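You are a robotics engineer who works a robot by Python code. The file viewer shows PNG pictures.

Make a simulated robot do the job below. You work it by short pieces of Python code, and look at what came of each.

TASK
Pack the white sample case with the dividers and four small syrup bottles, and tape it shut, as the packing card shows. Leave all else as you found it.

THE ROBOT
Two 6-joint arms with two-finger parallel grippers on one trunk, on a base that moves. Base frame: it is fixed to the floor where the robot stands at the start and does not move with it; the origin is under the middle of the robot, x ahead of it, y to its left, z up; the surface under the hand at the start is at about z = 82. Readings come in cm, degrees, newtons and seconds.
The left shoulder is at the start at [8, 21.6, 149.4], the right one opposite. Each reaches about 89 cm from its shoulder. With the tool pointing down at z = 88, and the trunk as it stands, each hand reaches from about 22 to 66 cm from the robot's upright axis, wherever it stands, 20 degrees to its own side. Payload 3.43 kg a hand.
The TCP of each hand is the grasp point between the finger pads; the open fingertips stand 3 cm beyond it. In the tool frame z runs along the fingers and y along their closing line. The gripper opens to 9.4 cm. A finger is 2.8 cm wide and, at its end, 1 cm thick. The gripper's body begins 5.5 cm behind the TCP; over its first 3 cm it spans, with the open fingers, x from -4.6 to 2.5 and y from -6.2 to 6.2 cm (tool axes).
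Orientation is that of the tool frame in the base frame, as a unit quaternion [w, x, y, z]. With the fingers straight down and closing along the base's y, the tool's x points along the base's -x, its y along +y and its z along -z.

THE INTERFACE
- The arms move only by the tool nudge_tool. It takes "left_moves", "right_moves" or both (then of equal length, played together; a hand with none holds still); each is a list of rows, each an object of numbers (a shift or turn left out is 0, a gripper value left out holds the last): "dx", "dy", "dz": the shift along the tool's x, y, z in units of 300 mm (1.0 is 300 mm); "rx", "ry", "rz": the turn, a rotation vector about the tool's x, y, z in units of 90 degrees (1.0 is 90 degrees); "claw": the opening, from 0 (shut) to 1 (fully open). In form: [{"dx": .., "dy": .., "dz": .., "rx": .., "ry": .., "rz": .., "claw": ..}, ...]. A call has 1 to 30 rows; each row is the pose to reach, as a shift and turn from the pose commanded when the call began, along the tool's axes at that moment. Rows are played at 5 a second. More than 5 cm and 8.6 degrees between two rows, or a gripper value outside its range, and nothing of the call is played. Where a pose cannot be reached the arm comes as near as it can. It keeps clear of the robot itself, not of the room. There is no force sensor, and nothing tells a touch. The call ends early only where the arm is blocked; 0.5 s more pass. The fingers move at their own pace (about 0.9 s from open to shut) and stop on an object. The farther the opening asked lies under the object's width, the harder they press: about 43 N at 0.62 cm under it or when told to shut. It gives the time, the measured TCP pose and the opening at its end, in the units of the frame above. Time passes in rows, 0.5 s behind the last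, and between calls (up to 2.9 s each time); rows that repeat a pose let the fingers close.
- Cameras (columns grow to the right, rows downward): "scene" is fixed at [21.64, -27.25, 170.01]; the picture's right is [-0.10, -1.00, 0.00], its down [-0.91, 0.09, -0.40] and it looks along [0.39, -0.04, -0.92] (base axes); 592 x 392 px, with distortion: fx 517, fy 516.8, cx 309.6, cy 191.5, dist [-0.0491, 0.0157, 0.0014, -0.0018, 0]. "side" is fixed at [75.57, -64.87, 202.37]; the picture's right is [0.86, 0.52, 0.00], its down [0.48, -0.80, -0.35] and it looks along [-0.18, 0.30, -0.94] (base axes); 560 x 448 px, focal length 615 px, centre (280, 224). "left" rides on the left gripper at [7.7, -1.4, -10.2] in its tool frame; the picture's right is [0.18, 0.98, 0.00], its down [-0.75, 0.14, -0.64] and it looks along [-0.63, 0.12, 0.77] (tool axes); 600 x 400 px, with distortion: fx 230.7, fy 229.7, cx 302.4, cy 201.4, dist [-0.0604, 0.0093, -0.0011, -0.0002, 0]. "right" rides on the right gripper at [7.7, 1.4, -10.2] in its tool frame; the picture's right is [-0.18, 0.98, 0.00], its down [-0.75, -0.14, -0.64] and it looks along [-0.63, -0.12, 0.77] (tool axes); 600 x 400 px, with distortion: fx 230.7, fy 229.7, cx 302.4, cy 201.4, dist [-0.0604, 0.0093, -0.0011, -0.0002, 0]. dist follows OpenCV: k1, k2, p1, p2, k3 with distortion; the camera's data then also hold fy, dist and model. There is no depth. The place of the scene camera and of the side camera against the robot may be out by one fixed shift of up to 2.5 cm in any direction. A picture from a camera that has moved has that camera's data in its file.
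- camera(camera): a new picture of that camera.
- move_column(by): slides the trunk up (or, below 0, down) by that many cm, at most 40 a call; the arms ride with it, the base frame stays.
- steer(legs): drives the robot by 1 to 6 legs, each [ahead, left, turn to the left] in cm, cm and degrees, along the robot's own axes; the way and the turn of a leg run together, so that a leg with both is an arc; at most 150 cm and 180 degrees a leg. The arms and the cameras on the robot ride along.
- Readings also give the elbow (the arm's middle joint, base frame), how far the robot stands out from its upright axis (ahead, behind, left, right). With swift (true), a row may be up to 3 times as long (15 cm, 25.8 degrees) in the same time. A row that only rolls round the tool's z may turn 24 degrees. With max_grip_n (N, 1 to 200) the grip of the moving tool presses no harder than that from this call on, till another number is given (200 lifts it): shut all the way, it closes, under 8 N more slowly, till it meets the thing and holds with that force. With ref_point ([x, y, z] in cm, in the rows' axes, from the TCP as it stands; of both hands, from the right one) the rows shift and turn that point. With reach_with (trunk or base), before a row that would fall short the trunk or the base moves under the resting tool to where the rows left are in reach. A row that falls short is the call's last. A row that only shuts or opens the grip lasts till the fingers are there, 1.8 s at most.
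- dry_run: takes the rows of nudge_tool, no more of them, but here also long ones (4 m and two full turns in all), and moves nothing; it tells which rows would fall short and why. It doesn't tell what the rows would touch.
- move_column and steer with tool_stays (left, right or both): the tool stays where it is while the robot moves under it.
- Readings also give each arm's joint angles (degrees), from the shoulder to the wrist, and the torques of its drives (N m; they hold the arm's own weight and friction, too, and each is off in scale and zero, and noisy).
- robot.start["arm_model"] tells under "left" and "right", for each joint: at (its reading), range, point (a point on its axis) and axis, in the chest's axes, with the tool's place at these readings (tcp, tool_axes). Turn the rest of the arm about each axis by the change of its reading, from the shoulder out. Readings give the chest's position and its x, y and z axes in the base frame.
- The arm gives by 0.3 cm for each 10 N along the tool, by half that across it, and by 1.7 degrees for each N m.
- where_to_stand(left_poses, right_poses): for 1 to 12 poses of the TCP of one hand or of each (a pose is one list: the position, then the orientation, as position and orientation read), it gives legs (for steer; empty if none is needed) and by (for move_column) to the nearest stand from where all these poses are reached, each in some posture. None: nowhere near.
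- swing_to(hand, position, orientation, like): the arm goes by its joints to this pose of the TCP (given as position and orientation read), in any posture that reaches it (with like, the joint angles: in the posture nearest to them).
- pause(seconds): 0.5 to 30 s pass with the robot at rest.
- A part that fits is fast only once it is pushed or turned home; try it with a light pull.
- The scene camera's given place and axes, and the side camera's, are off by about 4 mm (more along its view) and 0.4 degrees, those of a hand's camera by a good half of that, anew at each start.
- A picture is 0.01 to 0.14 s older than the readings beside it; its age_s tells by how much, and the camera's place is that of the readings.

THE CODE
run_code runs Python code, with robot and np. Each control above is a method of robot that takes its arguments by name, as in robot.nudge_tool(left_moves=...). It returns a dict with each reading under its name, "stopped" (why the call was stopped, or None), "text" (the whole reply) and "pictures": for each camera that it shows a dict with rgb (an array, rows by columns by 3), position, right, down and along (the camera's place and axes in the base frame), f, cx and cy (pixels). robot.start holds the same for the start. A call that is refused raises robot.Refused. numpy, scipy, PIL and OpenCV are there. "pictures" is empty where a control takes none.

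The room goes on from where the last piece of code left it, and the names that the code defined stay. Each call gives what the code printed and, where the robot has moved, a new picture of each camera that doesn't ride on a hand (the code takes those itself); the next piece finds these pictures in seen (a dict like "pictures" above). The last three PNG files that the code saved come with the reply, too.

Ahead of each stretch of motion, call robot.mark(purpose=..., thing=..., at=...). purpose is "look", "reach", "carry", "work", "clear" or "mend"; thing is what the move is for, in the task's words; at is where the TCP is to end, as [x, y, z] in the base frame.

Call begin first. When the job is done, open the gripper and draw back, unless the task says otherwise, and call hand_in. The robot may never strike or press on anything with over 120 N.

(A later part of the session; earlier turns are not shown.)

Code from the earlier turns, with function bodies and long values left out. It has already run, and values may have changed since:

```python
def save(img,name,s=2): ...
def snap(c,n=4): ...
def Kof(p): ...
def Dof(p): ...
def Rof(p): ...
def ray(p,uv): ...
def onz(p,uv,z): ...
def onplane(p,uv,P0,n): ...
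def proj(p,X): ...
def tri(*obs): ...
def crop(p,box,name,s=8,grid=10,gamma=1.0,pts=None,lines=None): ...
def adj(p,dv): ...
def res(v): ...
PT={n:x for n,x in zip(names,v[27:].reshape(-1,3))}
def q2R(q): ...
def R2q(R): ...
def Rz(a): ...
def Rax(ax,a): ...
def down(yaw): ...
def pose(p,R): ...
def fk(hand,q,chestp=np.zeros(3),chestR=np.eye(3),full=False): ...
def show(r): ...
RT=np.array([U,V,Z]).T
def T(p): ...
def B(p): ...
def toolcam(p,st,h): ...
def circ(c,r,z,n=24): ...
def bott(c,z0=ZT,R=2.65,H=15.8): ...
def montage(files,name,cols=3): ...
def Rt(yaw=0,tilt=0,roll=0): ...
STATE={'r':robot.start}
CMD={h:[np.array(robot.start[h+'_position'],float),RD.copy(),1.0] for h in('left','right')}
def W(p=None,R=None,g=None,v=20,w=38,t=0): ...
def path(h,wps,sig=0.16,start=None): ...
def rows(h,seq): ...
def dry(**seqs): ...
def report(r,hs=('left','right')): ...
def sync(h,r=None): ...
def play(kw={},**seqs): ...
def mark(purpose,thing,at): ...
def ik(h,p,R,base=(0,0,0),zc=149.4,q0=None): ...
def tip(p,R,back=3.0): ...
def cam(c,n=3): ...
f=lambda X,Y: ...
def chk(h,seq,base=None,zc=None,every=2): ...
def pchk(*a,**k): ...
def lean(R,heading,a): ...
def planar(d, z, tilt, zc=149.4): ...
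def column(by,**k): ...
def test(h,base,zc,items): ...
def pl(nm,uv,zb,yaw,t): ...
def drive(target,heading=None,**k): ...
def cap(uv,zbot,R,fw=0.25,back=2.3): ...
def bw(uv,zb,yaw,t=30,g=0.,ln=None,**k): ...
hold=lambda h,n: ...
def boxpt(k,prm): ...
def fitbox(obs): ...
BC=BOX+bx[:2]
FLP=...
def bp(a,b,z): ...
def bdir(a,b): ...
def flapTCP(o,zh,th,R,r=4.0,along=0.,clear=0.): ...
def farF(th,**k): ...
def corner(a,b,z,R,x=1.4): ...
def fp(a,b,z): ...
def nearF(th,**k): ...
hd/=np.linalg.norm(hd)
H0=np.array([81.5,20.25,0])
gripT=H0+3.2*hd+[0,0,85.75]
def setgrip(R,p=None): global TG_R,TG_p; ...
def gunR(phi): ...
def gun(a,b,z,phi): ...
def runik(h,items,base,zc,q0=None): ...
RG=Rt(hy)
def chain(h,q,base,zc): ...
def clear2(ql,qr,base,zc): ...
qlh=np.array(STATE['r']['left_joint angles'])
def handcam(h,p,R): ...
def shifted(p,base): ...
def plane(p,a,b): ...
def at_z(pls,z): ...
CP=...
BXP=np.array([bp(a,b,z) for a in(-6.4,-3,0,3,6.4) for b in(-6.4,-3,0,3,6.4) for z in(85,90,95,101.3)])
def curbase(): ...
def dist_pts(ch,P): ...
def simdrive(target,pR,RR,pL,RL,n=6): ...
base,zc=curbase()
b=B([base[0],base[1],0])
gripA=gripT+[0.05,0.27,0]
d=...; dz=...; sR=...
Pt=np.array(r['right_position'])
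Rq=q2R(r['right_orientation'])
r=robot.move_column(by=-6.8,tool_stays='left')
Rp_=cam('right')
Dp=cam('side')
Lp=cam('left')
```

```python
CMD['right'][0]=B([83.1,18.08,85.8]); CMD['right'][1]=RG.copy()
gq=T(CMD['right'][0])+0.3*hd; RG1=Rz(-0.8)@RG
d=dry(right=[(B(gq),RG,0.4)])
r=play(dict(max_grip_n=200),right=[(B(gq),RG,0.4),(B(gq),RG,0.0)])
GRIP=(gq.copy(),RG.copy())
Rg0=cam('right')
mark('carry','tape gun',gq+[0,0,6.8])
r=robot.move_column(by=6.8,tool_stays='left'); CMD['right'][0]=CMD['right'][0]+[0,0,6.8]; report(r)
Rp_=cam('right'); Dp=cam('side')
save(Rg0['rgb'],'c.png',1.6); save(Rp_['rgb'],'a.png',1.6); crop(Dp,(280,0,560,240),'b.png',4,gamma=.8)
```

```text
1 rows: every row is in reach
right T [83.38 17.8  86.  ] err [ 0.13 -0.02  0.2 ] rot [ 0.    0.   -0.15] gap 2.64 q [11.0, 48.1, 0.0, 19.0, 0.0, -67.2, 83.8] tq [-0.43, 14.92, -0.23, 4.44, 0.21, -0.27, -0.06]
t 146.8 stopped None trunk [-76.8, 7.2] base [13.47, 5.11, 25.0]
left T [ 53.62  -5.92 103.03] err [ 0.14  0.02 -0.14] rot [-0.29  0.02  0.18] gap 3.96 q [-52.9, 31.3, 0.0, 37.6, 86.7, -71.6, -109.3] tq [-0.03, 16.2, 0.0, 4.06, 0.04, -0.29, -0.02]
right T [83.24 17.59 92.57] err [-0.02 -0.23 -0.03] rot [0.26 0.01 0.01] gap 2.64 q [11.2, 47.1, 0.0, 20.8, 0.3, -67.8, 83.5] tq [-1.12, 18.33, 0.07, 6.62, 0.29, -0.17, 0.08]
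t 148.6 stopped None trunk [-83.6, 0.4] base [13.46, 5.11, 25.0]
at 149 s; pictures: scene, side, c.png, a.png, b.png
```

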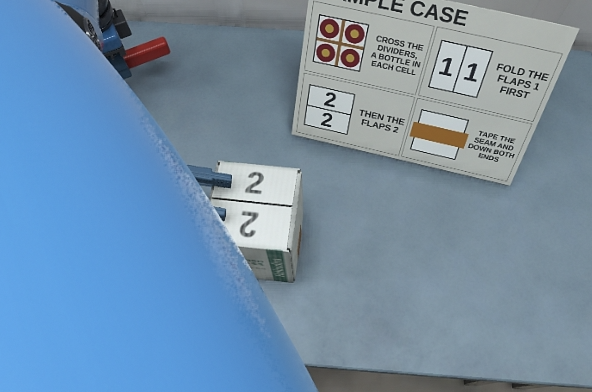

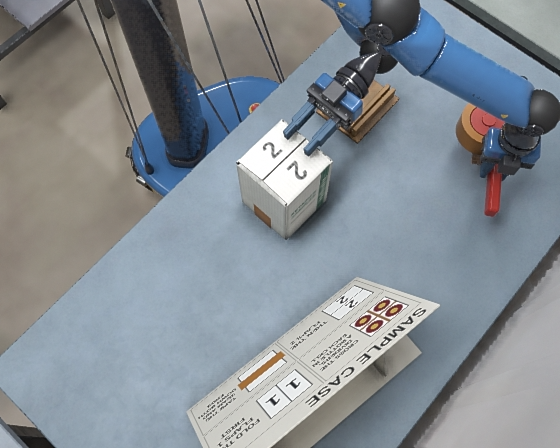

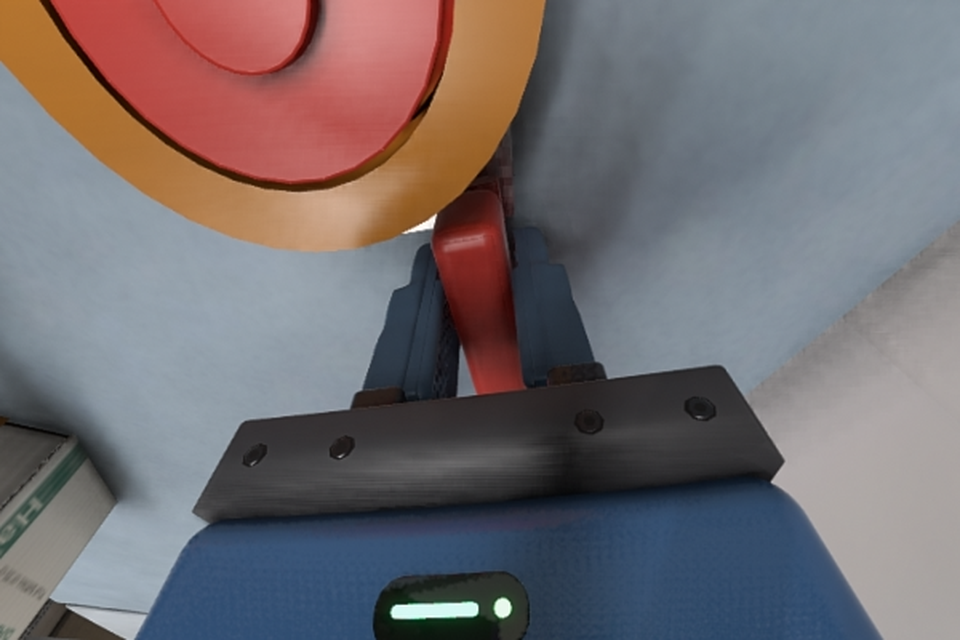

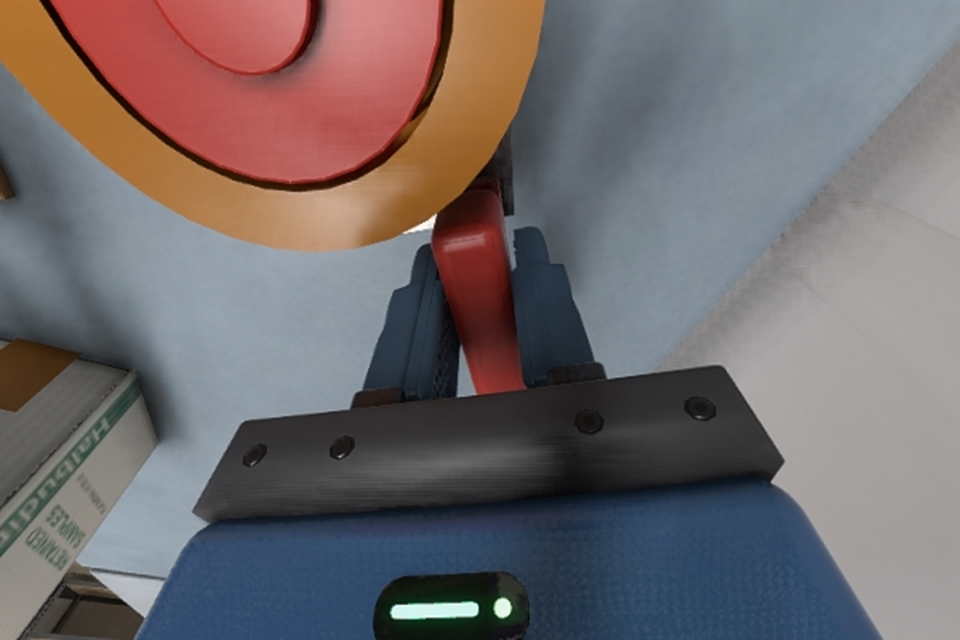

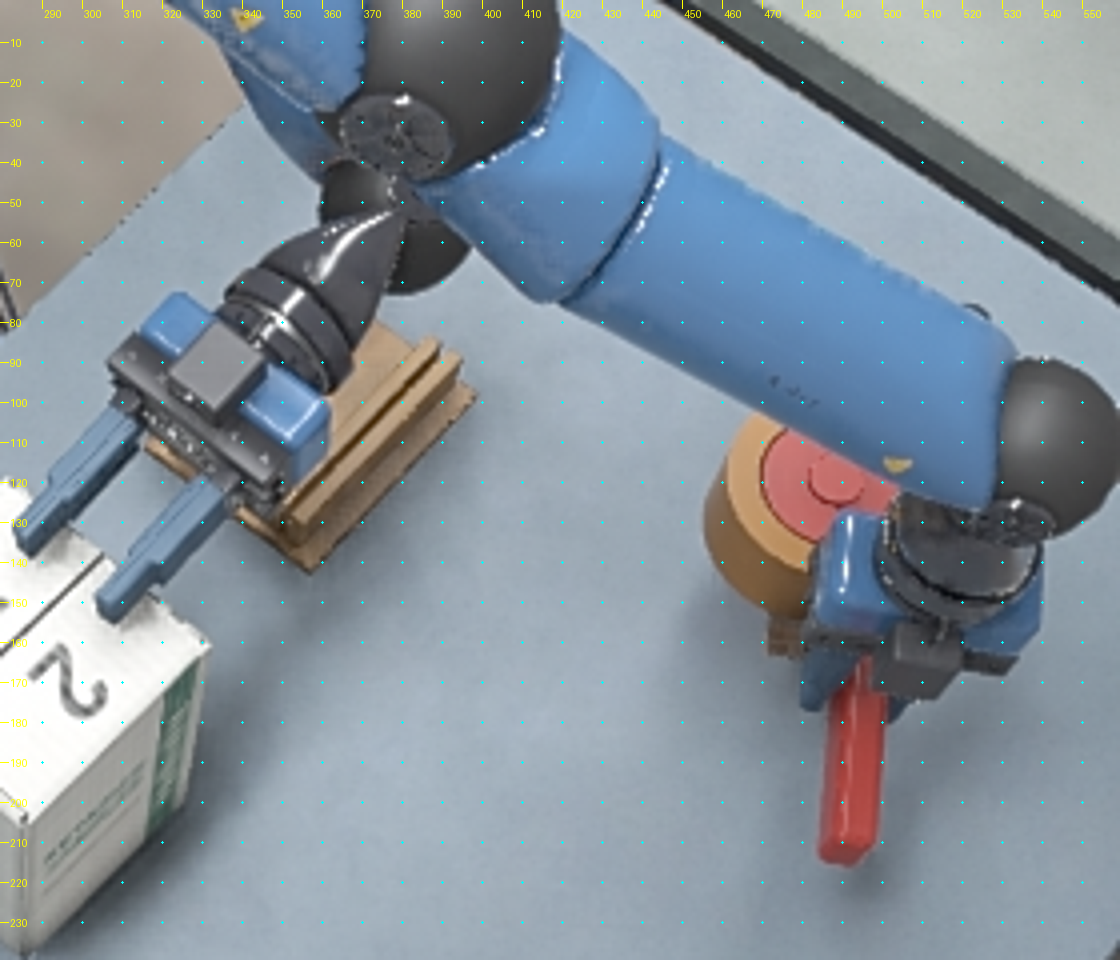

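```python
Rp_=cam('right',10)
tc=toolcam(Rp_,r,'right')
def tl(L): return [np.array([CMD['right'][0]+CMD['right'][1]@np.array(p,float) for p in l]) for l in L]
crop(Rp_,(230,90,380,260),'a.png',8,gamma=.55)
for uv,z in [((270.5,150),-.55),((313.5,145),-.55),((298,245),-.55),((325,238),-.55)]: print(uv,onplane(tc,uv,(0,0,z),(0,0,1)))
```

```text
(270.5, 150) [ 3.1  -0.84 -0.55]
(313.5, 145) [ 2.98  1.13 -0.55]
(298, 245) [-3.77 -0.93 -0.55]
(325, 238) [-3.41  0.86 -0.55]
at 149 s; pictures: a.png
```

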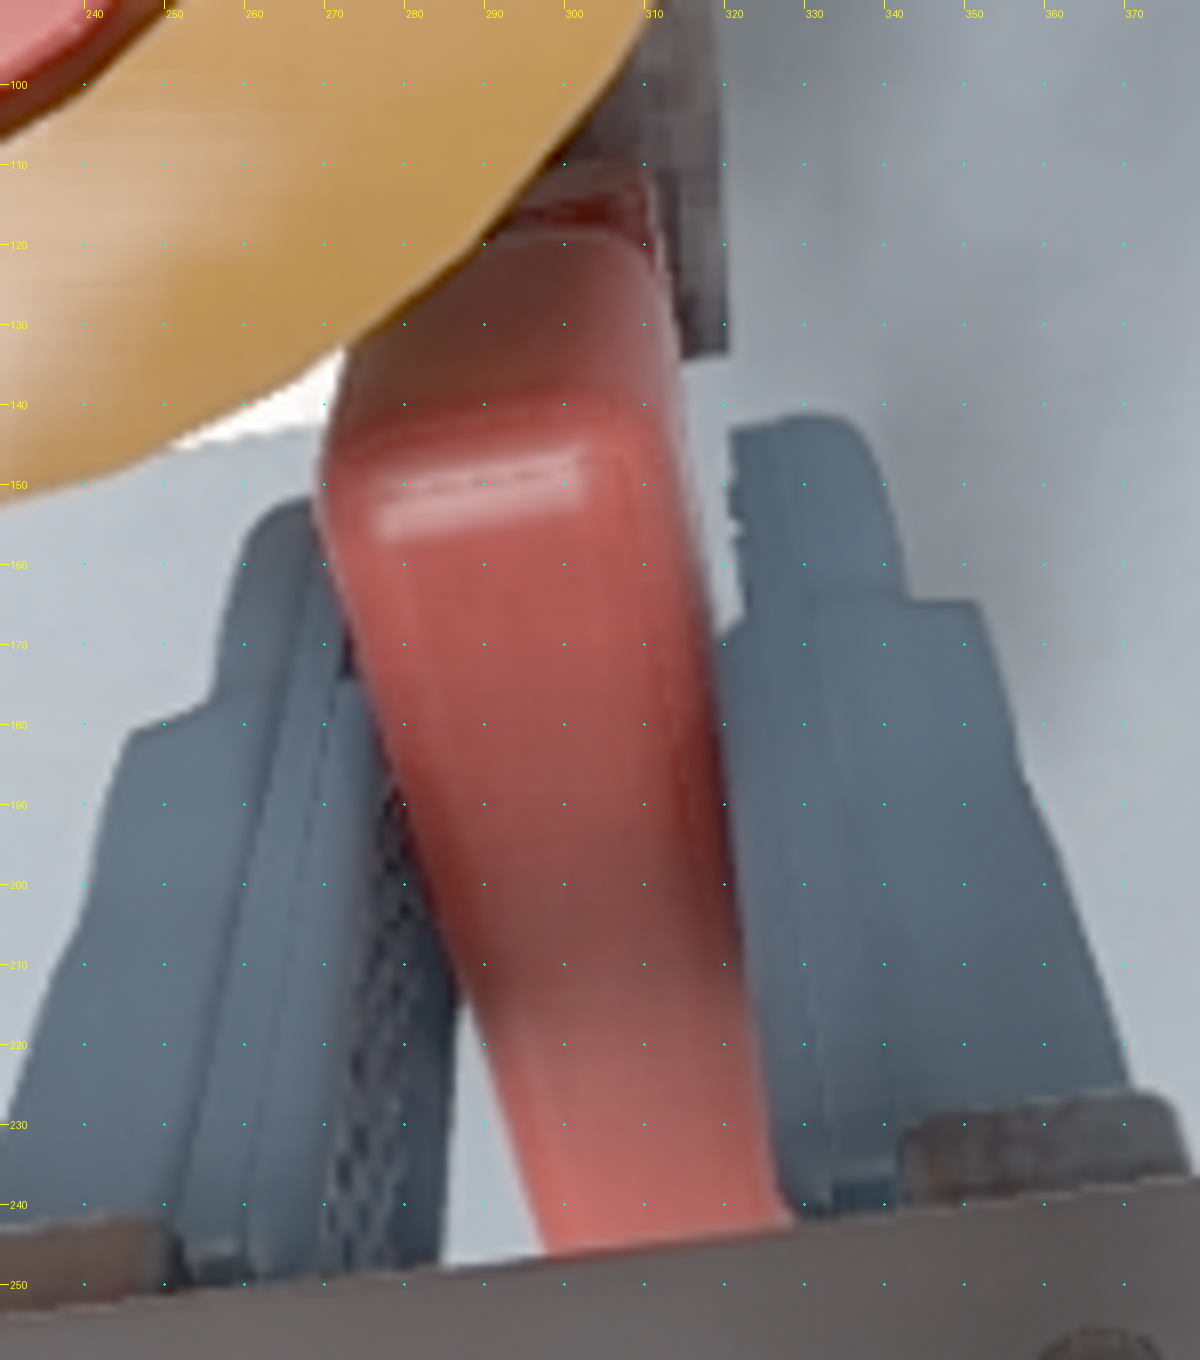

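```python
setgrip(Rz(1.0)@RG,H0+3.2*hd+[0,0,85.85]); print(TG_p)
def gunpts(p,R):
    G=(RT.T@R)@TG_R.T; o=np.array(p)-G@TG_p
    P=[((0,y,0),1.3) for y in(-1.3,1.3)]+[((4.2*np.cos(a),y,12.1+4.2*np.sin(a)),1.5) for a in np.linspace(0,6.28,10) for y in(-1.3,1.3)]+[((0,0,z),2.6) for z in(3,6)]+[((5.3+6.35*s,0,16.1+10.8*s),1.8) for s in(0,.5,.95)]
    return np.array([o+G@np.array(x[0]) for x in P]),np.array([x[1] for x in P])
def d2(a,b): return (np.linalg.norm(a[0][:,None]-b[0][None],axis=2)-a[1][:,None]-b[1][None]).min()
key=[(-16,97,-20),(-7.6,96.5,-20),(-7.6,100.8,-15),(-6,102,-5),(-1,102,10),(6,102,30),(7.6,100.8,35),(7.6,96.5,40),(8.3,96.5,-10)]
for base in [(2,-6,0),(2,-10,0),(3,-12,-8),(2,-8,10)]:
    b=B([base[0],base[1],0]); ql,el=ik('left',CMD['left'][0],CMD['left'][1],(b[0],b[1],base[2]),150.3,qlh); print(base,'L',np.round(ql),round(el,2))
    for k,(q,e) in zip(key,runik('right',[gun(0,*k) for k in key],base,150.3,q0=[0,-15,0,125,-30,-30,10])): print('  ',k,np.round(q[[0,1,3,4,5,6]]),round(e,2),'arms',round(clear2(ql,q,base,150.3),1),'gun',round(d2(gunpts(*gun(0,*k)),chain('left',ql,base,150.3)),1))
```

```text
[ 6.89  0.93 18.86]
(2, -6, 0) L [ -13.   25.    0.   49.   81.  -86. -106.] 0.0
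   (-16, 97, -20) [ 14. -28. 126.  17.  -8. -29.] 0.0 arms 17.4 gun 16.0
   (-7.6, 96.5, -20) [-11. -25. 123. -72. -24.  59.] 0.0 arms 11.3 gun 7.8
   (-7.6, 100.8, -15) [-16. -24. 129. -62. -31.  42.] 0.0 arms 13.6 gun 7.1
   (-6, 102, -5) [-27. -19. 127. -68. -42.  35.] 0.0 arms 11.8 gun 5.2
   (-1, 102, 10) [-41.  -8. 114. -78. -55.  28.] 0.0 arms 5.7 gun -0.3
   (6, 102, 30) [-52.   8.  88. -87. -64.  21.] 0.0 arms -4.6 gun -3.9
   (7.6, 100.8, 35) [-53.  13.  78. -90. -65.  23.] 0.0 arms -7.7 gun -5.7
   (7.6, 96.5, 40) [-54.  16.  62. -95. -66.  31.] 0.0 arms -7.9 gun -5.1
   (8.3, 96.5, -10) [-44.  -5. 106. -83. -57.  55.] 0.0 arms 2.7 gun -4.0
(2, -10, 0) L [  -8.   25.    0.   50.   80.  -91. -106.] 0.0
   (-16, 97, -20) [  2. -28. 125. -53. -13.  41.] 0.0 arms 17.4 gun 16.0
   (-7.6, 96.5, -20) [-21. -23. 121. -77. -34.  63.] 0.0 arms 11.3 gun 7.8
   (-7.6, 100.8, -15) [-25. -20. 127. -68. -40.  46.] 0.0 arms 13.6 gun 7.1
   (-6, 102, -5) [-34. -14. 124. -72. -49.  37.] 0.0 arms 11.8 gun 5.2
   (-1, 102, 10) [-46.  -3. 109. -80. -59.  29.] 0.0 arms 5.7 gun -0.3
   (6, 102, 30) [-54.  14.  80. -88. -66.  24.] 0.0 arms -6.0 gun -3.9
   (7.6, 100.8, 35) [-56.  19.  69. -91. -67.  26.] 0.0 arms -9.3 gun -5.7
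   (7.6, 96.5, 40) [-56.  24.  50. -96. -69.  36.] 0.0 arms -8.1 gun -5.1
   (8.3, 96.5, -10) [-48.   0. 100. -84. -60.  56.] 0.0 arms 2.7 gun -4.0
(3, -12, -8) L [   4.   16.    0.   62.   79.  -95. -103.] 0.0
   (-16, 97, -20) [-15. -23. 123. -64. -21.  51.] 0.0 arms 17.4 gun 16.0
   (-7.6, 96.5, -20) [-34. -17. 117. -77. -38.  62.] 0.0 arms 11.3 gun 7.8
   (-7.6, 100.8, -15) [-37. -14. 123. -70. -44.  46.] 0.0 arms 13.6 gun 7.1
   (-6, 102, -5) [-44.  -8. 118. -73. -51.  37.] 0.0 arms 11.8 gun 5.2
   (-1, 102, 10) [-54.   3. 102. -80. -59.  30.] 0.0 arms 5.1 gun -0.3
   (6, 102, 30) [-62.  21.  70. -89. -66.  27.] 0.0 arms -5.7 gun -3.9
   (7.6, 100.8, 35) [-63.  27.  56. -93. -67.  31.] 0.0 arms -8.5 gun -5.7
   (7.6, 96.5, 40) [ -64.   36.   29. -100.  -70.   45.] 0.0 arms -8.6 gun -5.1
   (8.3, 96.5, -10) [-56.   7.  93. -85. -61.  58.] 0.0 arms 2.6 gun -4.0
(2, -8, 10) L [ -21.   37.    0.   27.   81.  -86. -116.] 0.0
   (-16, 97, -20) [ 26. -34. 128.  42.  -7. -54.] 0.0 arms 17.4 gun 16.0
   (-7.6, 96.5, -20) [  -4.  -31.  126.  101.   26. -114.] 0.0 arms 11.3 gun 7.8
   (-7.6, 100.8, -15) [  -9.  -29.  133.  112.   34. -132.] 0.0 arms 13.6 gun 7.1
   (-6, 102, -5) [ -22.  -23.  130.  107.   46. -141.] 0.0 arms 11.8 gun 5.2
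   (-1, 102, 10) [ -36.  -11.  117.  100.   59. -150.] 0.0 arms 5.8 gun -0.3
   (6, 102, 30) [ -46.    6.   92.   93.   68. -159.] 0.0 arms -5.4 gun -3.9
   (7.6, 100.8, 35) [ -47.   10.   82.   91.   69. -158.] 0.0 arms -8.4 gun -5.7
   (7.6, 96.5, 40) [ -48.   13.   66.   86.   70. -150.] 0.0 arms -6.9 gun -5.1
   (8.3, 96.5, -10) [ -39.   -8.  109.   96.   61. -124.] 0.0 arms 2.7 gun -4.0
at 149 s; pictures: none, as the robot has not moved
```

```python
def arcleg(b0,b1):
    th=b1[2]-b0[2]; d=Rz(-b0[2])@(B([b1[0],b1[1],0])-B([b0[0],b0[1],0])); s=np.sinc(np.radians(th)/2/np.pi)
    d=Rz(-th/2)@d/s; return [float(d[0]),float(d[1]),float(th)]
def arcpose(b0,leg,s):
    th=leg[2]*s; d=Rz(b0[2]+th/2)@np.array([leg[0],leg[1],0])*s*np.sinc(np.radians(th)/2/np.pi)
    return (*(np.array(b0[:2])+T(d)[:2]),b0[2]+th)
def drive(target,heading,**k):
    b0,_=curbase(); leg=arcleg(b0,(*target,heading)); print('leg',leg)
    r=robot.steer(legs=[leg],**k); report(r); print('base',curbase(),r['text'][-40:]); return r
def simride(target,pR,RR,n=7,left=True):
    b0,zc=curbase(); bb=B([b0[0],b0[1],0]); leg=arcleg(b0,target)
    qr,e=ik('right',B(pR),RR,(bb[0],bb[1],b0[2]),zc,STATE['r']['right_joint angles']); print('qr',np.round(qr),round(e,2))
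    ql=np.array(STATE['r']['left_joint angles'])
    for s in np.linspace(0,1,n):
        base=arcpose(b0,leg,s); b=B([base[0],base[1],0]); e=0
        if left: ql,e=ik('left',CMD['left'][0],CMD['left'][1],(b[0],b[1],base[2]),zc,ql)
        ch=chain('right',qr,base,zc); P,R=fk('right',qr,np.array([b[0],b[1],zc]),Rz(base[2])); g=gunpts(T(P),R); cl=chain('left',ql,base,zc)
        print(round(s,1),np.round(base),'tcp',np.round(T(P)),'rol',np.round(g[0][0]),'L',np.round(ql[[0,1,3,4,5,6]]),round(e,2),'arms',round(d2(cl,ch),1),'gun-L',round(d2(cl,g),1),'card',round(min(dist_pts(ch,CP),dist_pts(g,CP)),1),'box',round(min(dist_pts(ch,BXP),dist_pts(g,BXP)),1))
sT=(2.5,-10,-4)
pR=np.array([85,15,110.]); simride(sT,pR,RG)
```

```text
qr [  14.   40.    0.   66.    0. -106.   80.] 0.0
0.0 [12.  7. 25.] tcp [ 85.  15. 110.] rol [ 78.  34. 108.] L [ -53.   31.   39.   86.  -71. -108.] 0.0 arms 8.9 gun-L 14.4 card 23.4 box 19.7
0.2 [11.  4. 20.] tcp [ 84.   6. 110.] rol [ 79.  25. 108.] L [ -45.   26.   47.   84.  -74. -105.] 0.0 arms 9.4 gun-L 13.5 card 13.8 box 18.1
0.3 [10.  1. 15.] tcp [ 83.  -4. 110.] rol [ 80.  16. 108.] L [ -37.   23.   52.   83.  -78. -103.] 0.0 arms 12.0 gun-L 12.5 card 5.2 box 15.7
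0.5 [ 8. -2. 11.] tcp [ 81. -13. 110.] rol [ 79.   7. 108.] L [ -29.   21.   56.   82.  -81. -103.] 0.0 arms 15.8 gun-L 12.1 card 4.0 box 11.8
0.7 [ 7. -5.  6.] tcp [ 78. -22. 110.] rol [ 78.  -2. 108.] L [ -21.   20.   57.   81.  -84. -102.] 0.0 arms 19.0 gun-L 13.7 card 5.7 box 10.1
0.8 [ 5. -7.  1.] tcp [ 74. -30. 110.] rol [ 76. -10. 108.] L [ -12.   19.   58.   80.  -88. -103.] 0.0 arms 23.1 gun-L 14.6 card 8.0 box 8.3
1.0 [  2. -10.  -4.] tcp [ 70. -39. 110.] rol [ 73. -19. 108.] L [  -4.   20.   57.   80.  -91. -104.] 0.0 arms 28.2 gun-L 18.1 card 11.1 box 9.8
at 149 s; pictures: none, as the robot has not moved
```

```python
pR=np.array([84,15,113.]); simride(sT,pR,RG)
p0=T(CMD['right'][0])
sR=path('right',[W(p0+[0.5,-1,10],v=16),W(pR,v=16)]); pchk('right',sR,every=3); d=dry(right=sR)
if 'every row' in d['text']:
    mark('carry','tape gun',gun(0,-10,96.5,-20)[0])
    r=play(right=sR)
    r=drive(sT[:2],sT[2],tool_stays='left')
    for h in CMD: sync(h)
    Sp=cam('scene'); Dp=cam('side'); Lp=cam('left'); Rp_=cam('right')
    crop(Dp,(190,60,420,330),'a.png',4,gamma=1,pts=FLP); crop(Lp,(150,60,480,260),'b.png',3,gamma=.8); save(Rp_['rgb'],'c.png',1.6)
```

```text
qr [  14.   40.    0.   72.    0. -112.   81.] 0.0
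0.0 [12.  7. 25.] tcp [ 84.  15. 113.] rol [ 77.  34. 111.] L [ -53.   31.   39.   86.  -71. -108.] 0.0 arms 8.7 gun-L 13.9 card 23.8 box 19.5
0.2 [11.  4. 20.] tcp [ 83.   6. 113.] rol [ 78.  25. 111.] L [ -45.   26.   47.   84.  -74. -105.] 0.0 arms 9.2 gun-L 12.9 card 14.5 box 17.9
0.3 [10.  1. 15.] tcp [ 82.  -4. 113.] rol [ 79.  16. 111.] L [ -37.   23.   52.   83.  -78. -103.] 0.0 arms 11.7 gun-L 12.3 card 7.0 box 16.4
0.5 [ 8. -2. 11.] tcp [ 80. -13. 113.] rol [ 78.   7. 111.] L [ -29.   21.   56.   82.  -81. -103.] 0.0 arms 15.6 gun-L 11.9 card 6.4 box 12.8
0.7 [ 7. -5.  6.] tcp [ 77. -21. 113.] rol [ 77.  -1. 111.] L [ -21.   20.   57.   81.  -84. -102.] 0.0 arms 19.1 gun-L 13.5 card 8.0 box 11.4
0.8 [ 5. -7.  1.] tcp [ 73. -30. 113.] rol [ 75. -10. 111.] L [ -12.   19.   58.   80.  -88. -103.] 0.0 arms 23.5 gun-L 14.8 card 10.4 box 9.9
1.0 [  2. -10.  -4.] tcp [ 69. -38. 113.] rol [ 73. -19. 111.] L [  -4.   20.   57.   80.  -91. -104.] 0.0 arms 28.6 gun-L 18.1 card 13.3 box 11.2
0 [83.3 17.8 93.1] [ 11.  46.  25.   0. -70.  84.] 0.0
3 [ 83.7  16.9 101.3] [ 12.  38.  54.   0. -92.  83.] 0.0
6 [ 83.9  15.4 110.5] [  13.   39.   69.    0. -108.   81.] 0.0
8 [ 84.  15. 113.] [  14.   40.   72.    0. -112.   81.] 0.0
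9 rows: every row is in reach
right T [ 84.19  14.86 112.84] err [ 0.19 -0.14 -0.16] rot [0.15 0.06 0.01] gap 2.64 q [14.1, 39.8, 0.0, 72.5, 0.2, -112.2, 80.7] tq [-0.7, 17.69, 0.22, 6.5, 0.17, -0.09, 0.06]
t 150.8 stopped None trunk [-83.6, 0.4] base [13.46, 5.11, 25.0]
leg [-15.269606208296134, -13.014026423729279, -29.106890762042894]
left T [ 53.61  -5.64 103.08] err [ 0.13  0.31 -0.09] rot [0.11 0.12 0.01] gap 3.97 q [-3.6, 20.3, 0.0, 56.1, 79.6, -91.8, -104.1] tq [-0.51, 13.9, 0.05, 4.03, 0.3, -0.19, -0.08]
right T [ 69.18 -38.1  112.86] err [-14.82 -53.1   -0.14] rot [  0.15   0.06 -28.95] gap 2.64 q [14.2, 39.7, 0.0, 72.5, 0.2, -112.2, 80.7] tq [-0.64, 17.77, -0.06, 6.65, 0.18, -0.18, 0.08]
t 155.5 stopped None trunk [-83.5, 0.5] base [0.97, -10.09, -3.8]
base ((np.float64(2.5880643248714477), np.float64(-9.625301192707045), np.float64(-3.8647658964739113)), 150.36) 0.9977, 0.0001], [0.0003, -0.0001, 1.0]]
at 155 s; pictures: scene, side, a.png, b.png, c.png
```

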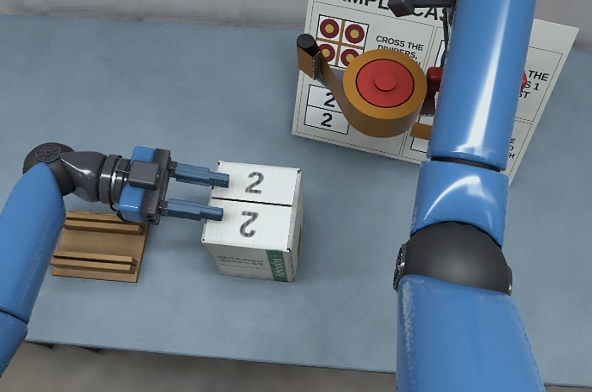

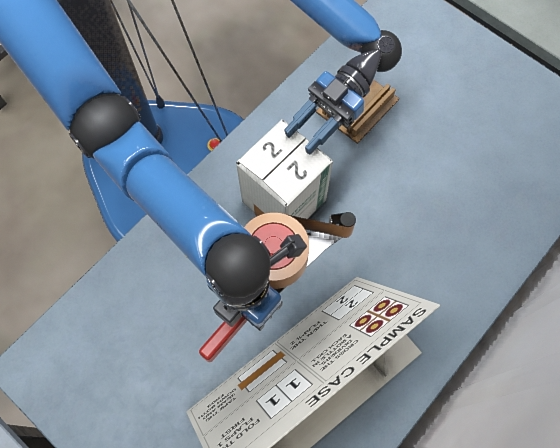

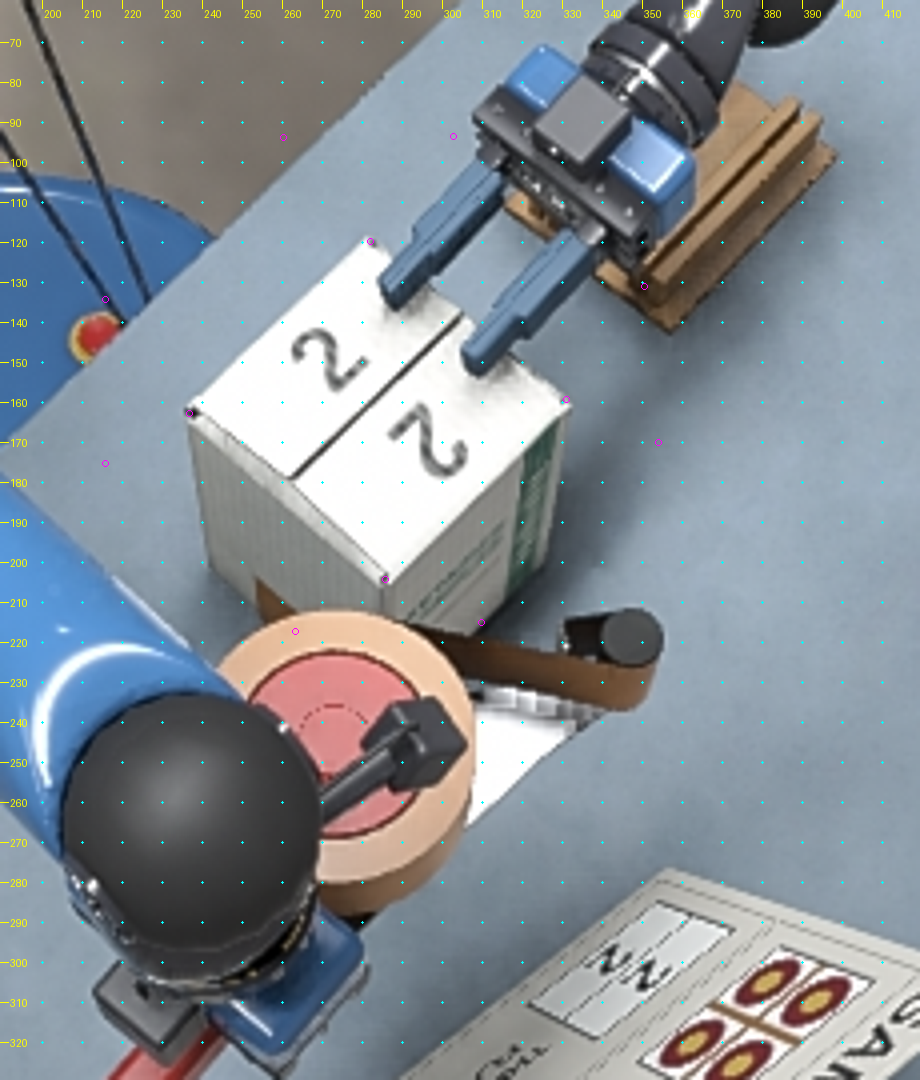

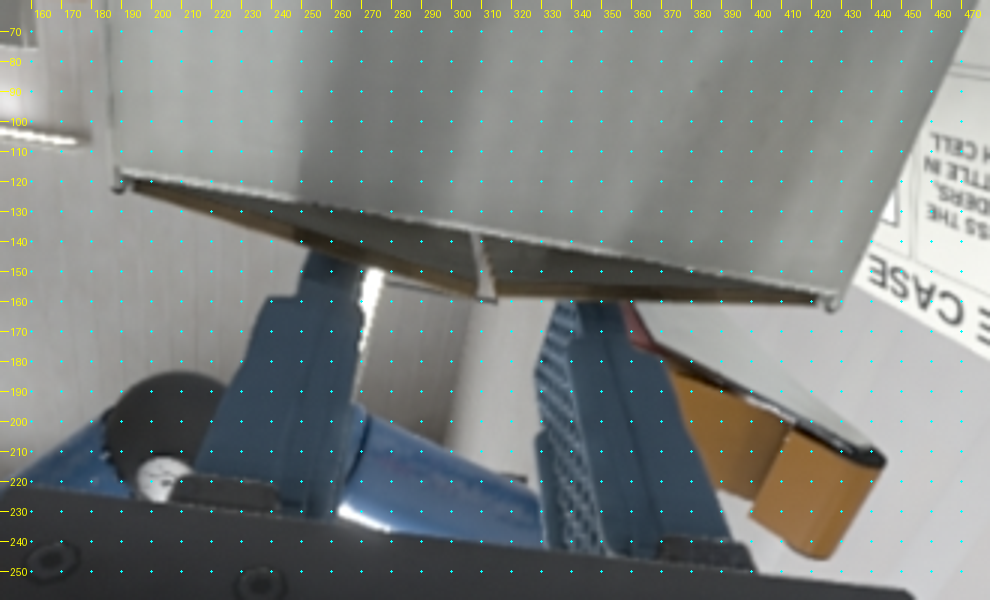

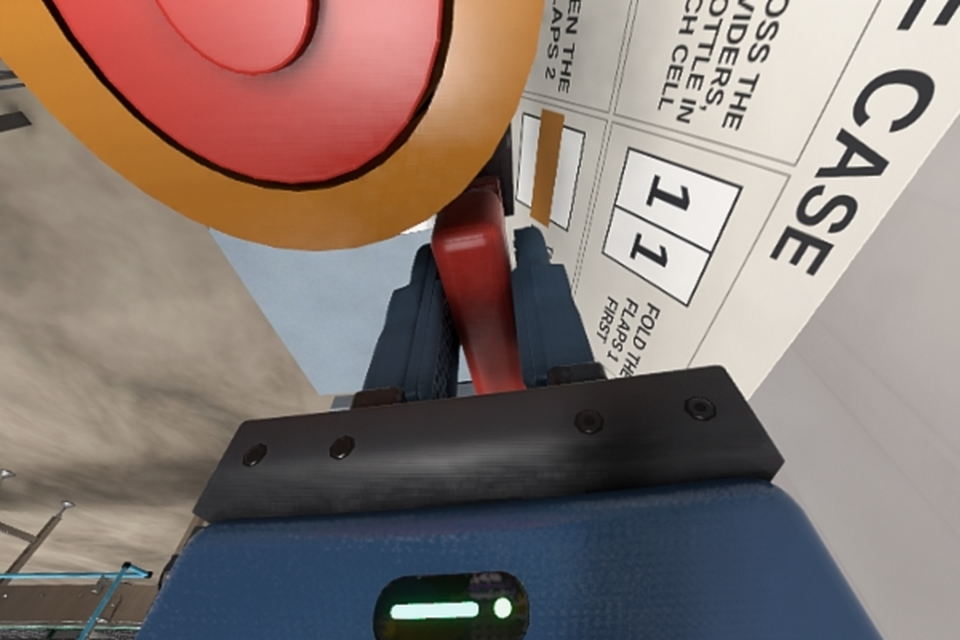

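```python
Sg=cam('scene',10); Dg=cam('side',10)
def gunlines(p,R):
    G=(RT.T@R)@TG_R.T; o=np.array(p)-G@TG_p; a=np.linspace(0,2*np.pi,25)
    L=[np.c_[1.2*np.cos(a),np.full(25,y),1.2*np.sin(a)] for y in(2.48,-2.4)]+[np.c_[5.4*np.cos(a),np.full(25,2.5),12.1+5.4*np.sin(a)],np.array([[-1.53,2.3,2.25],[-1.53,-2.4,2.25]])]
    return [B(o+l@G.T) for l in L]
gl=gunlines(T(CMD['right'][0]),CMD['right'][1])
crop(Sg,(285,20,440,145),'a.png',9,gamma=.7,lines=gl); crop(Dg,(280,200,365,280),'b.png',14,gamma=1,lines=gl)
```

```text
at 155 s; pictures: a.png, b.png
```

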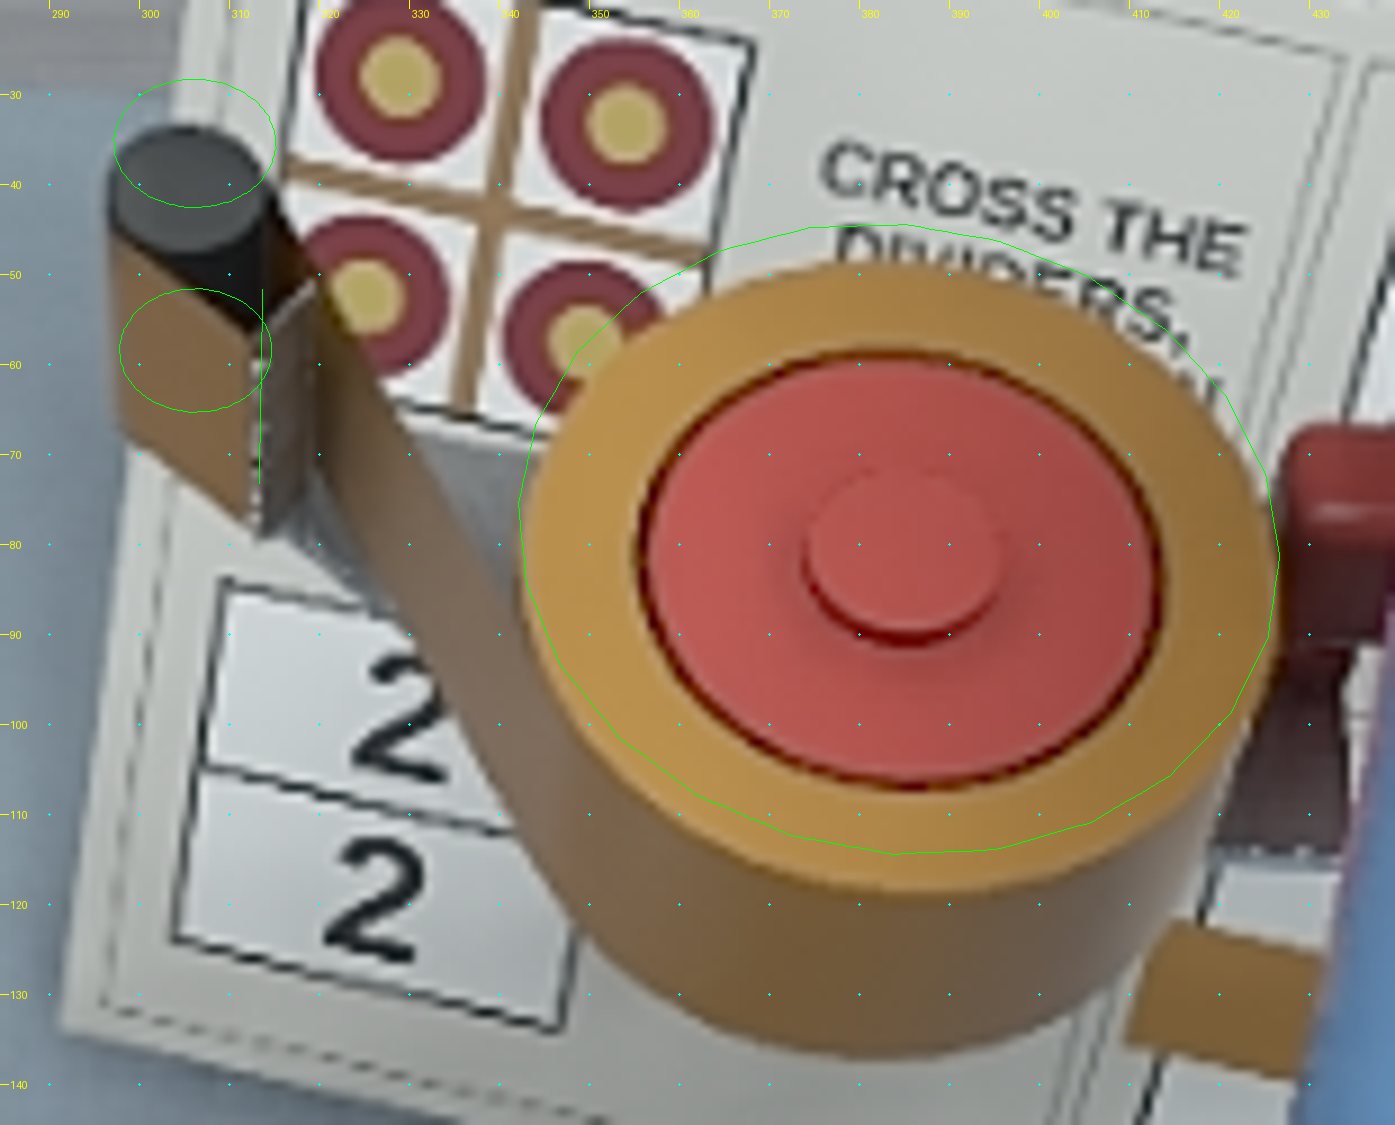

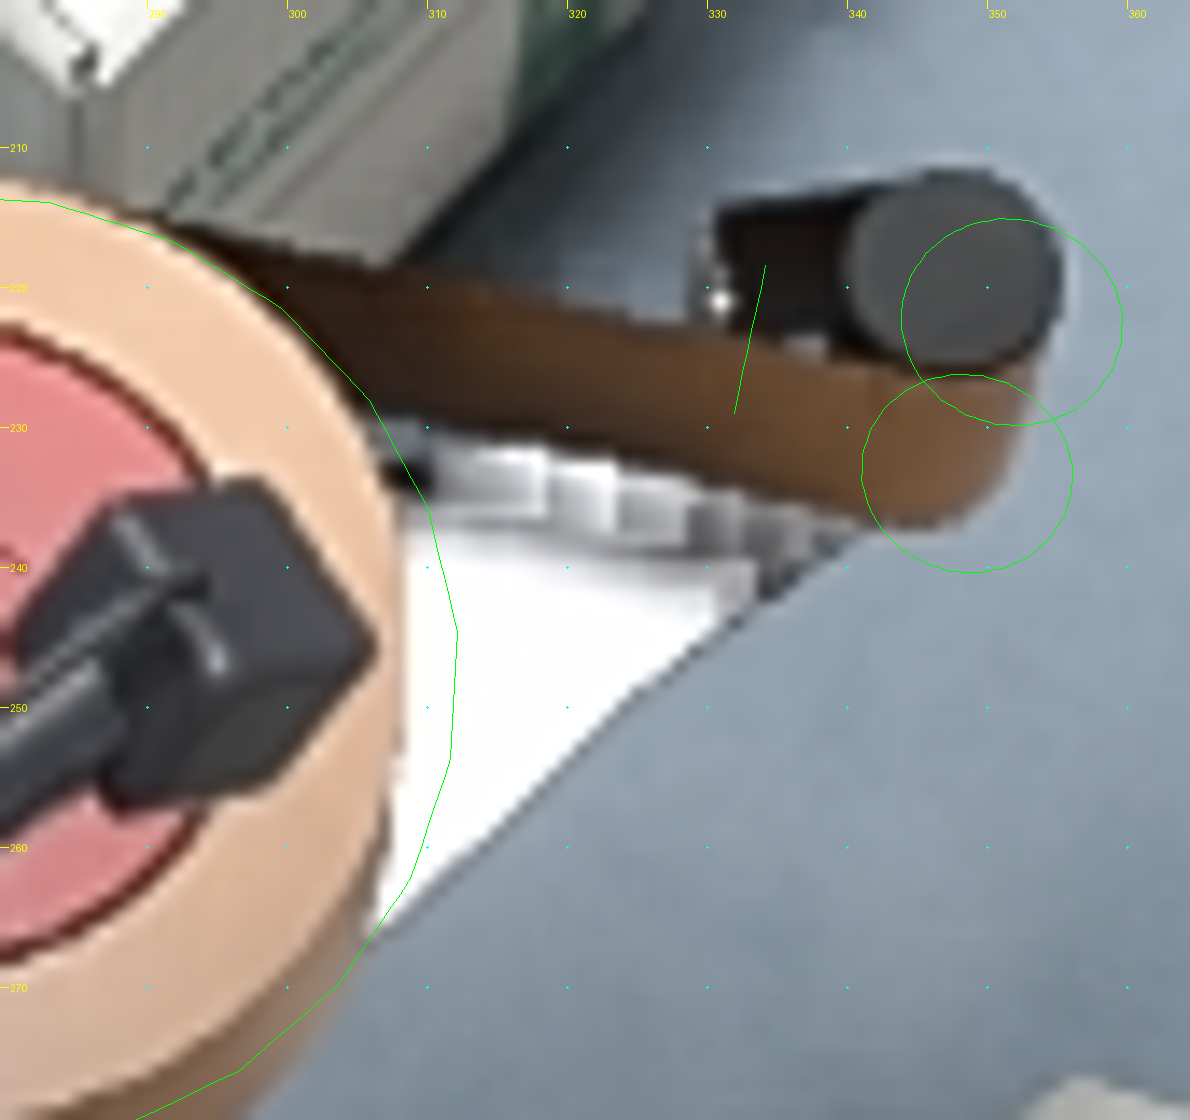

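```python
p=T(CMD['right'][0]); R=CMD['right'][1]; G=(RT.T@R)@TG_R.T; o=p-G@TG_p
ing=lambda X: G.T@(T(X)-o)
ro=tri((Sg,(305,40.5)),(Dg,(347.5,218.7))); bl=tri((Sg,(313,57)),(Dg,(330.5,214.5))); hb=tri((Sg,(385,81)),(Dg,(272.8,244.5)))
print('roller',ing(ro[0]),ro[1],T(ro[0])-(o+G@[0,2.48,0]),'blade',ing(bl[0]),bl[1],'hub',ing(hb[0]),hb[1])
zp=T(ro[0])[2]-5.0
print('plate',[ing(onz(Dg,uv,zp)) for uv in [(341,237.5),(325,249),(306.5,266.5)]],[ing(onz(Sg,uv,zp)) for uv in [(329,66),(344,70),(316,79),(325,86)]])
print('tab',[ing(onplane(Sg,uv,B(o+G@(ing(ro[0])*[1,0,1]+[-1.2,0,0])),B(G[:,0]))) for uv in [(297,44.5),(298,67.5),(312,57),(312.3,79)]])
# readings against the fixed cameras: card marks seen by the right hand camera
for k,uv in [('oTL',(628/1.6-.5,148/1.6-.5)),('oTR',(742/1.6-.5,187/1.6-.5))]: pass
Rp_=cam('right',4); save(Rp_['rgb'],'c.png',1)
crop(Rp_,(320,0,520,220),'a.png',5,pts=[PT[k] for k in ['oTL','oTR','oBL','oBR']])
Lp=cam('left',4)
bo=[[fp(-6.38,6.38,z),fp(6.38,6.38,z)] for z in(100.3,95)]+[[fp(a,6.38,88),fp(a,6.38,100.3)] for a in(-6.38,6.38)]
crop(Lp,(150,0,500,200),'b.png',3.5,lines=bo)
```

```text
roller [-0.79  2.48  0.38] [0.02, 0.02] [-0.87  0.07 -0.  ] blade [-2.31  2.3   2.61] [0.05, 0.05] hub [-0.47  2.71 12.45] [0.01, 0.01]
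plate [array([ 0.24, -2.52,  1.37]), array([ 1.22, -2.51,  4.43]), array([ 2.98, -2.5 ,  8.16])] [array([ 0.8 , -2.51,  3.33]), array([ 1.42, -2.51,  5.43]), array([-2.06, -2.52,  3.06]), array([-2.32, -2.51,  4.73])]
tab [array([-1.99,  2.57, -0.09]), array([-1.99, -2.34, -0.03]), array([-1.99,  1.7 ,  2.3 ]), array([-1.99, -3.13,  2.39])]
at 155 s; pictures: c.png, a.png, b.png
```

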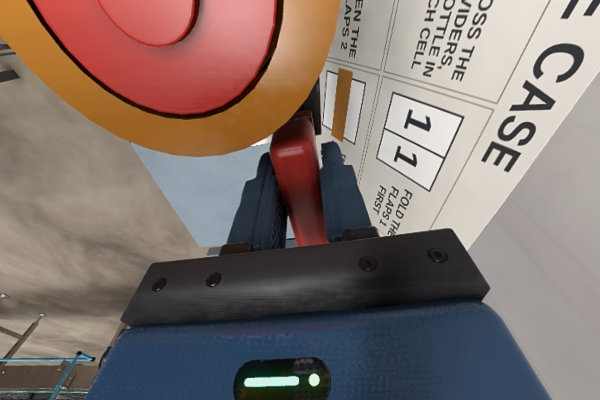

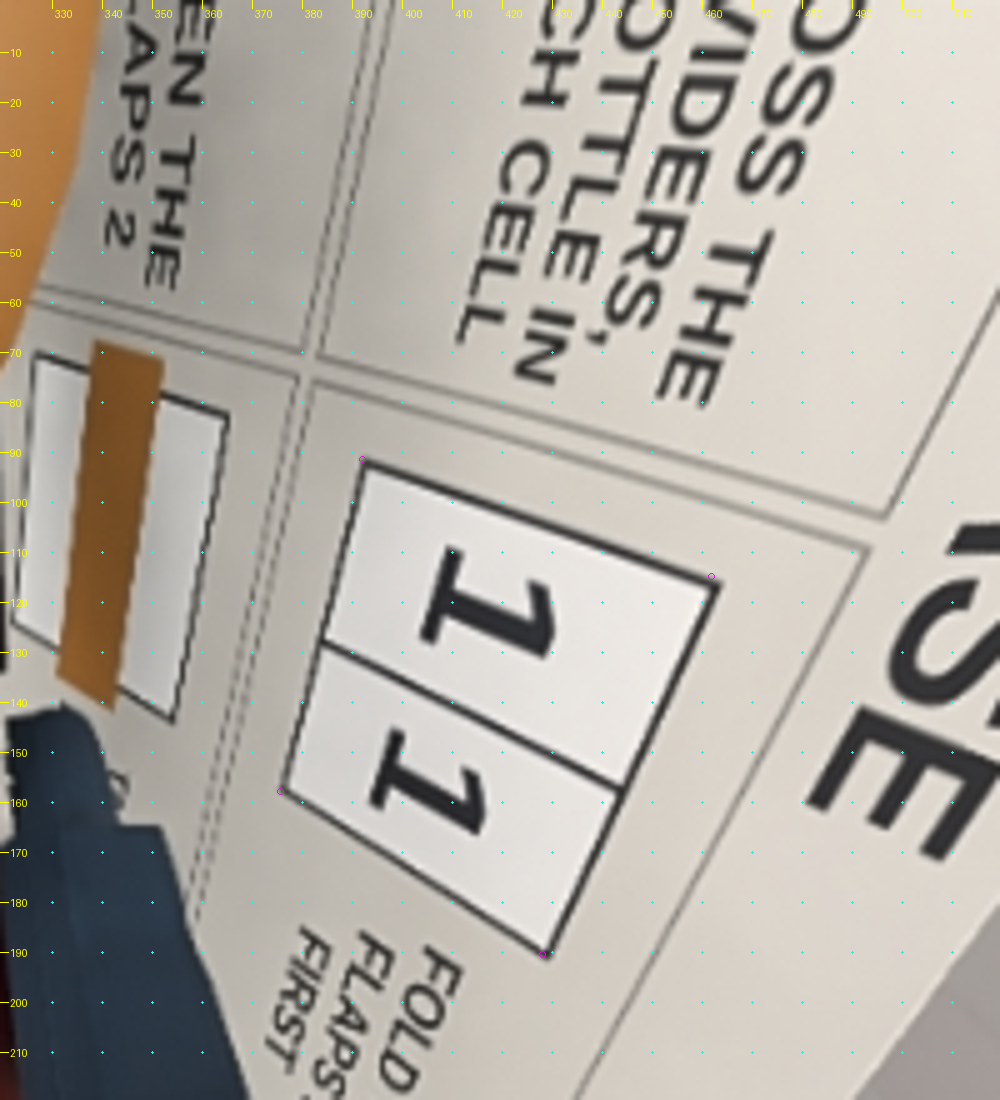

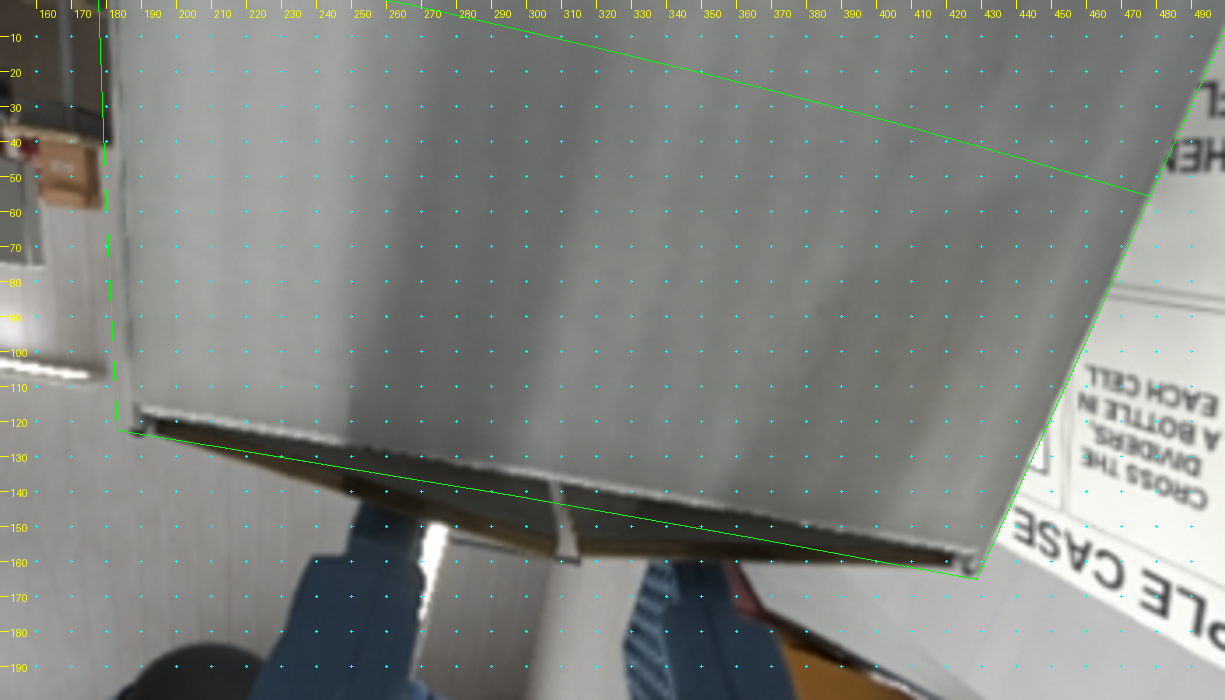

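```python
o2=o+G@[-0.79,0,0.38]; G2=G@Rax((0,1,0),1.5)
TG_R=G2.T@(RT.T@R); TG_p=G2.T@(p-o2); print(TG_p, G2.T@(T(hb[0])-o2), G2.T@(T(bl[0])-o2))
BCa=BC+[0.05,0.1]
def gw(b,z,phi,a=0.,**k): p_,R_=gun(a,b,z,phi); return W(p_,R_,0.,**k)
def chkgun(seq,every=2,q=None,ql=None):
    base,zc=curbase(); b=B([base[0],base[1],0]); q=np.array(STATE['r']['right_joint angles']) if q is None else q
    for i,(P,R_,g) in enumerate(seq):
        q,e=ik('right',P,R_,(b[0],b[1],base[2]),zc,q)
        if i%every and i!=len(seq)-1: continue
        qq=STATE['r']['left_joint angles'] if ql is None else ql[min(i,len(ql)-1)]
        gp=gunpts(T(P),R_); ch=chain('right',q,base,zc); cl=chain('left',qq,base,zc)
        print(i,np.round(T(P)),'rol',np.round(gp[0][:2].mean(0),1),np.round(q[[0,1,3,4,5,6]]),round(e,2),'arms',round(d2(cl,ch),1),'gun-L',round(d2(cl,gp),1),'card',round(min(dist_pts(ch,CP),dist_pts(gp,CP)),1),'box',round(dist_pts(gp,BXP),1))
sR=path('right',[gw(-15,96.5,-25,w=38),gw(-9.3,95,-25,v=10)]); chkgun(sR)
sL=path('left',[W(T(CMD['left'][0])+[0.1,-0.3,-0.75],t=.8)])
d=dry(right=sR,left=sL)
```

```text
[ 7.2   0.93 18.67] [ 0.    2.71 12.07] [-1.57  2.3   2.19]
0 [ 69. -38. 113.] rol [ 71.3 -18.1 111.8] [  14.   39.   74.   -1. -112.   80.] 0.0 arms 28.5 gun-L 17.9 card 13.4 box 10.7
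2 [ 67. -37. 113.] rol [ 67.6 -17.3 109.9] [  11.   32.   86.   -7. -110.   73.] 0.0 arms 26.3 gun-L 14.5 card 14.8 box 8.6
4 [ 65. -36. 114.] rol [ 63.2 -17.  107.1] [   7.   23.  100.  -14. -104.   65.] 0.0 arms 24.7 gun-L 10.5 card 16.9 box 4.4
6 [ 63. -35. 114.] rol [ 59.7 -17.5 104.4] [  3.  15. 110. -20. -96.  59.] 0.0 arms 22.6 gun-L 7.7 card 18.9 box 0.8
8 [ 61. -33. 115.] rol [ 56.7 -18.7 101.8] [ -0.   5. 118. -25. -84.  53.] 0.0 arms 20.6 gun-L 7.3 card 21.0 box 0.2
10 [ 59. -32. 115.] rol [ 54.7 -20.3  99.6] [ -3.  -3. 123. -30. -70.  49.] 0.0 arms 19.1 gun-L 8.9 card 22.9 box 0.7
12 [ 57. -31. 115.] rol [ 53.4 -22.2  97.8] [ -5. -12. 125. -35. -54.  47.] 0.0 arms 18.2 gun-L 11.4 card 22.8 box 3.6
14 [ 55. -30. 116.] rol [ 52.9 -24.3  96.7] [ -5. -19. 125. -41. -36.  45.] 0.0 arms 17.8 gun-L 14.0 card 22.4 box 5.2
16 [ 53. -29. 116.] rol [ 53.  -26.2  96.4] [ -3. -25. 124. -49. -19.  46.] 0.0 arms 17.8 gun-L 15.5 card 22.0 box 6.9
18 [ 52. -26. 116.] rol [ 53.2 -24.4  95.9] [ -8. -26. 122. -70. -17.  64.] 0.0 arms 15.7 gun-L 13.7 card 21.8 box 5.2
20 [ 52. -23. 115.] rol [ 53.3 -21.5  95.1] [-16. -24. 119. -78. -25.  72.] 0.0 arms 13.1 gun-L 11.1 card 21.8 box 2.3
21 [ 52. -23. 115.] rol [ 53.3 -21.2  95. ] [-17. -24. 119. -79. -25.  73.] 0.0 arms 12.8 gun-L 10.9 card 21.8 box 2.0
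22 rows: every row is in reach
at 155 s; pictures: scene, side
```

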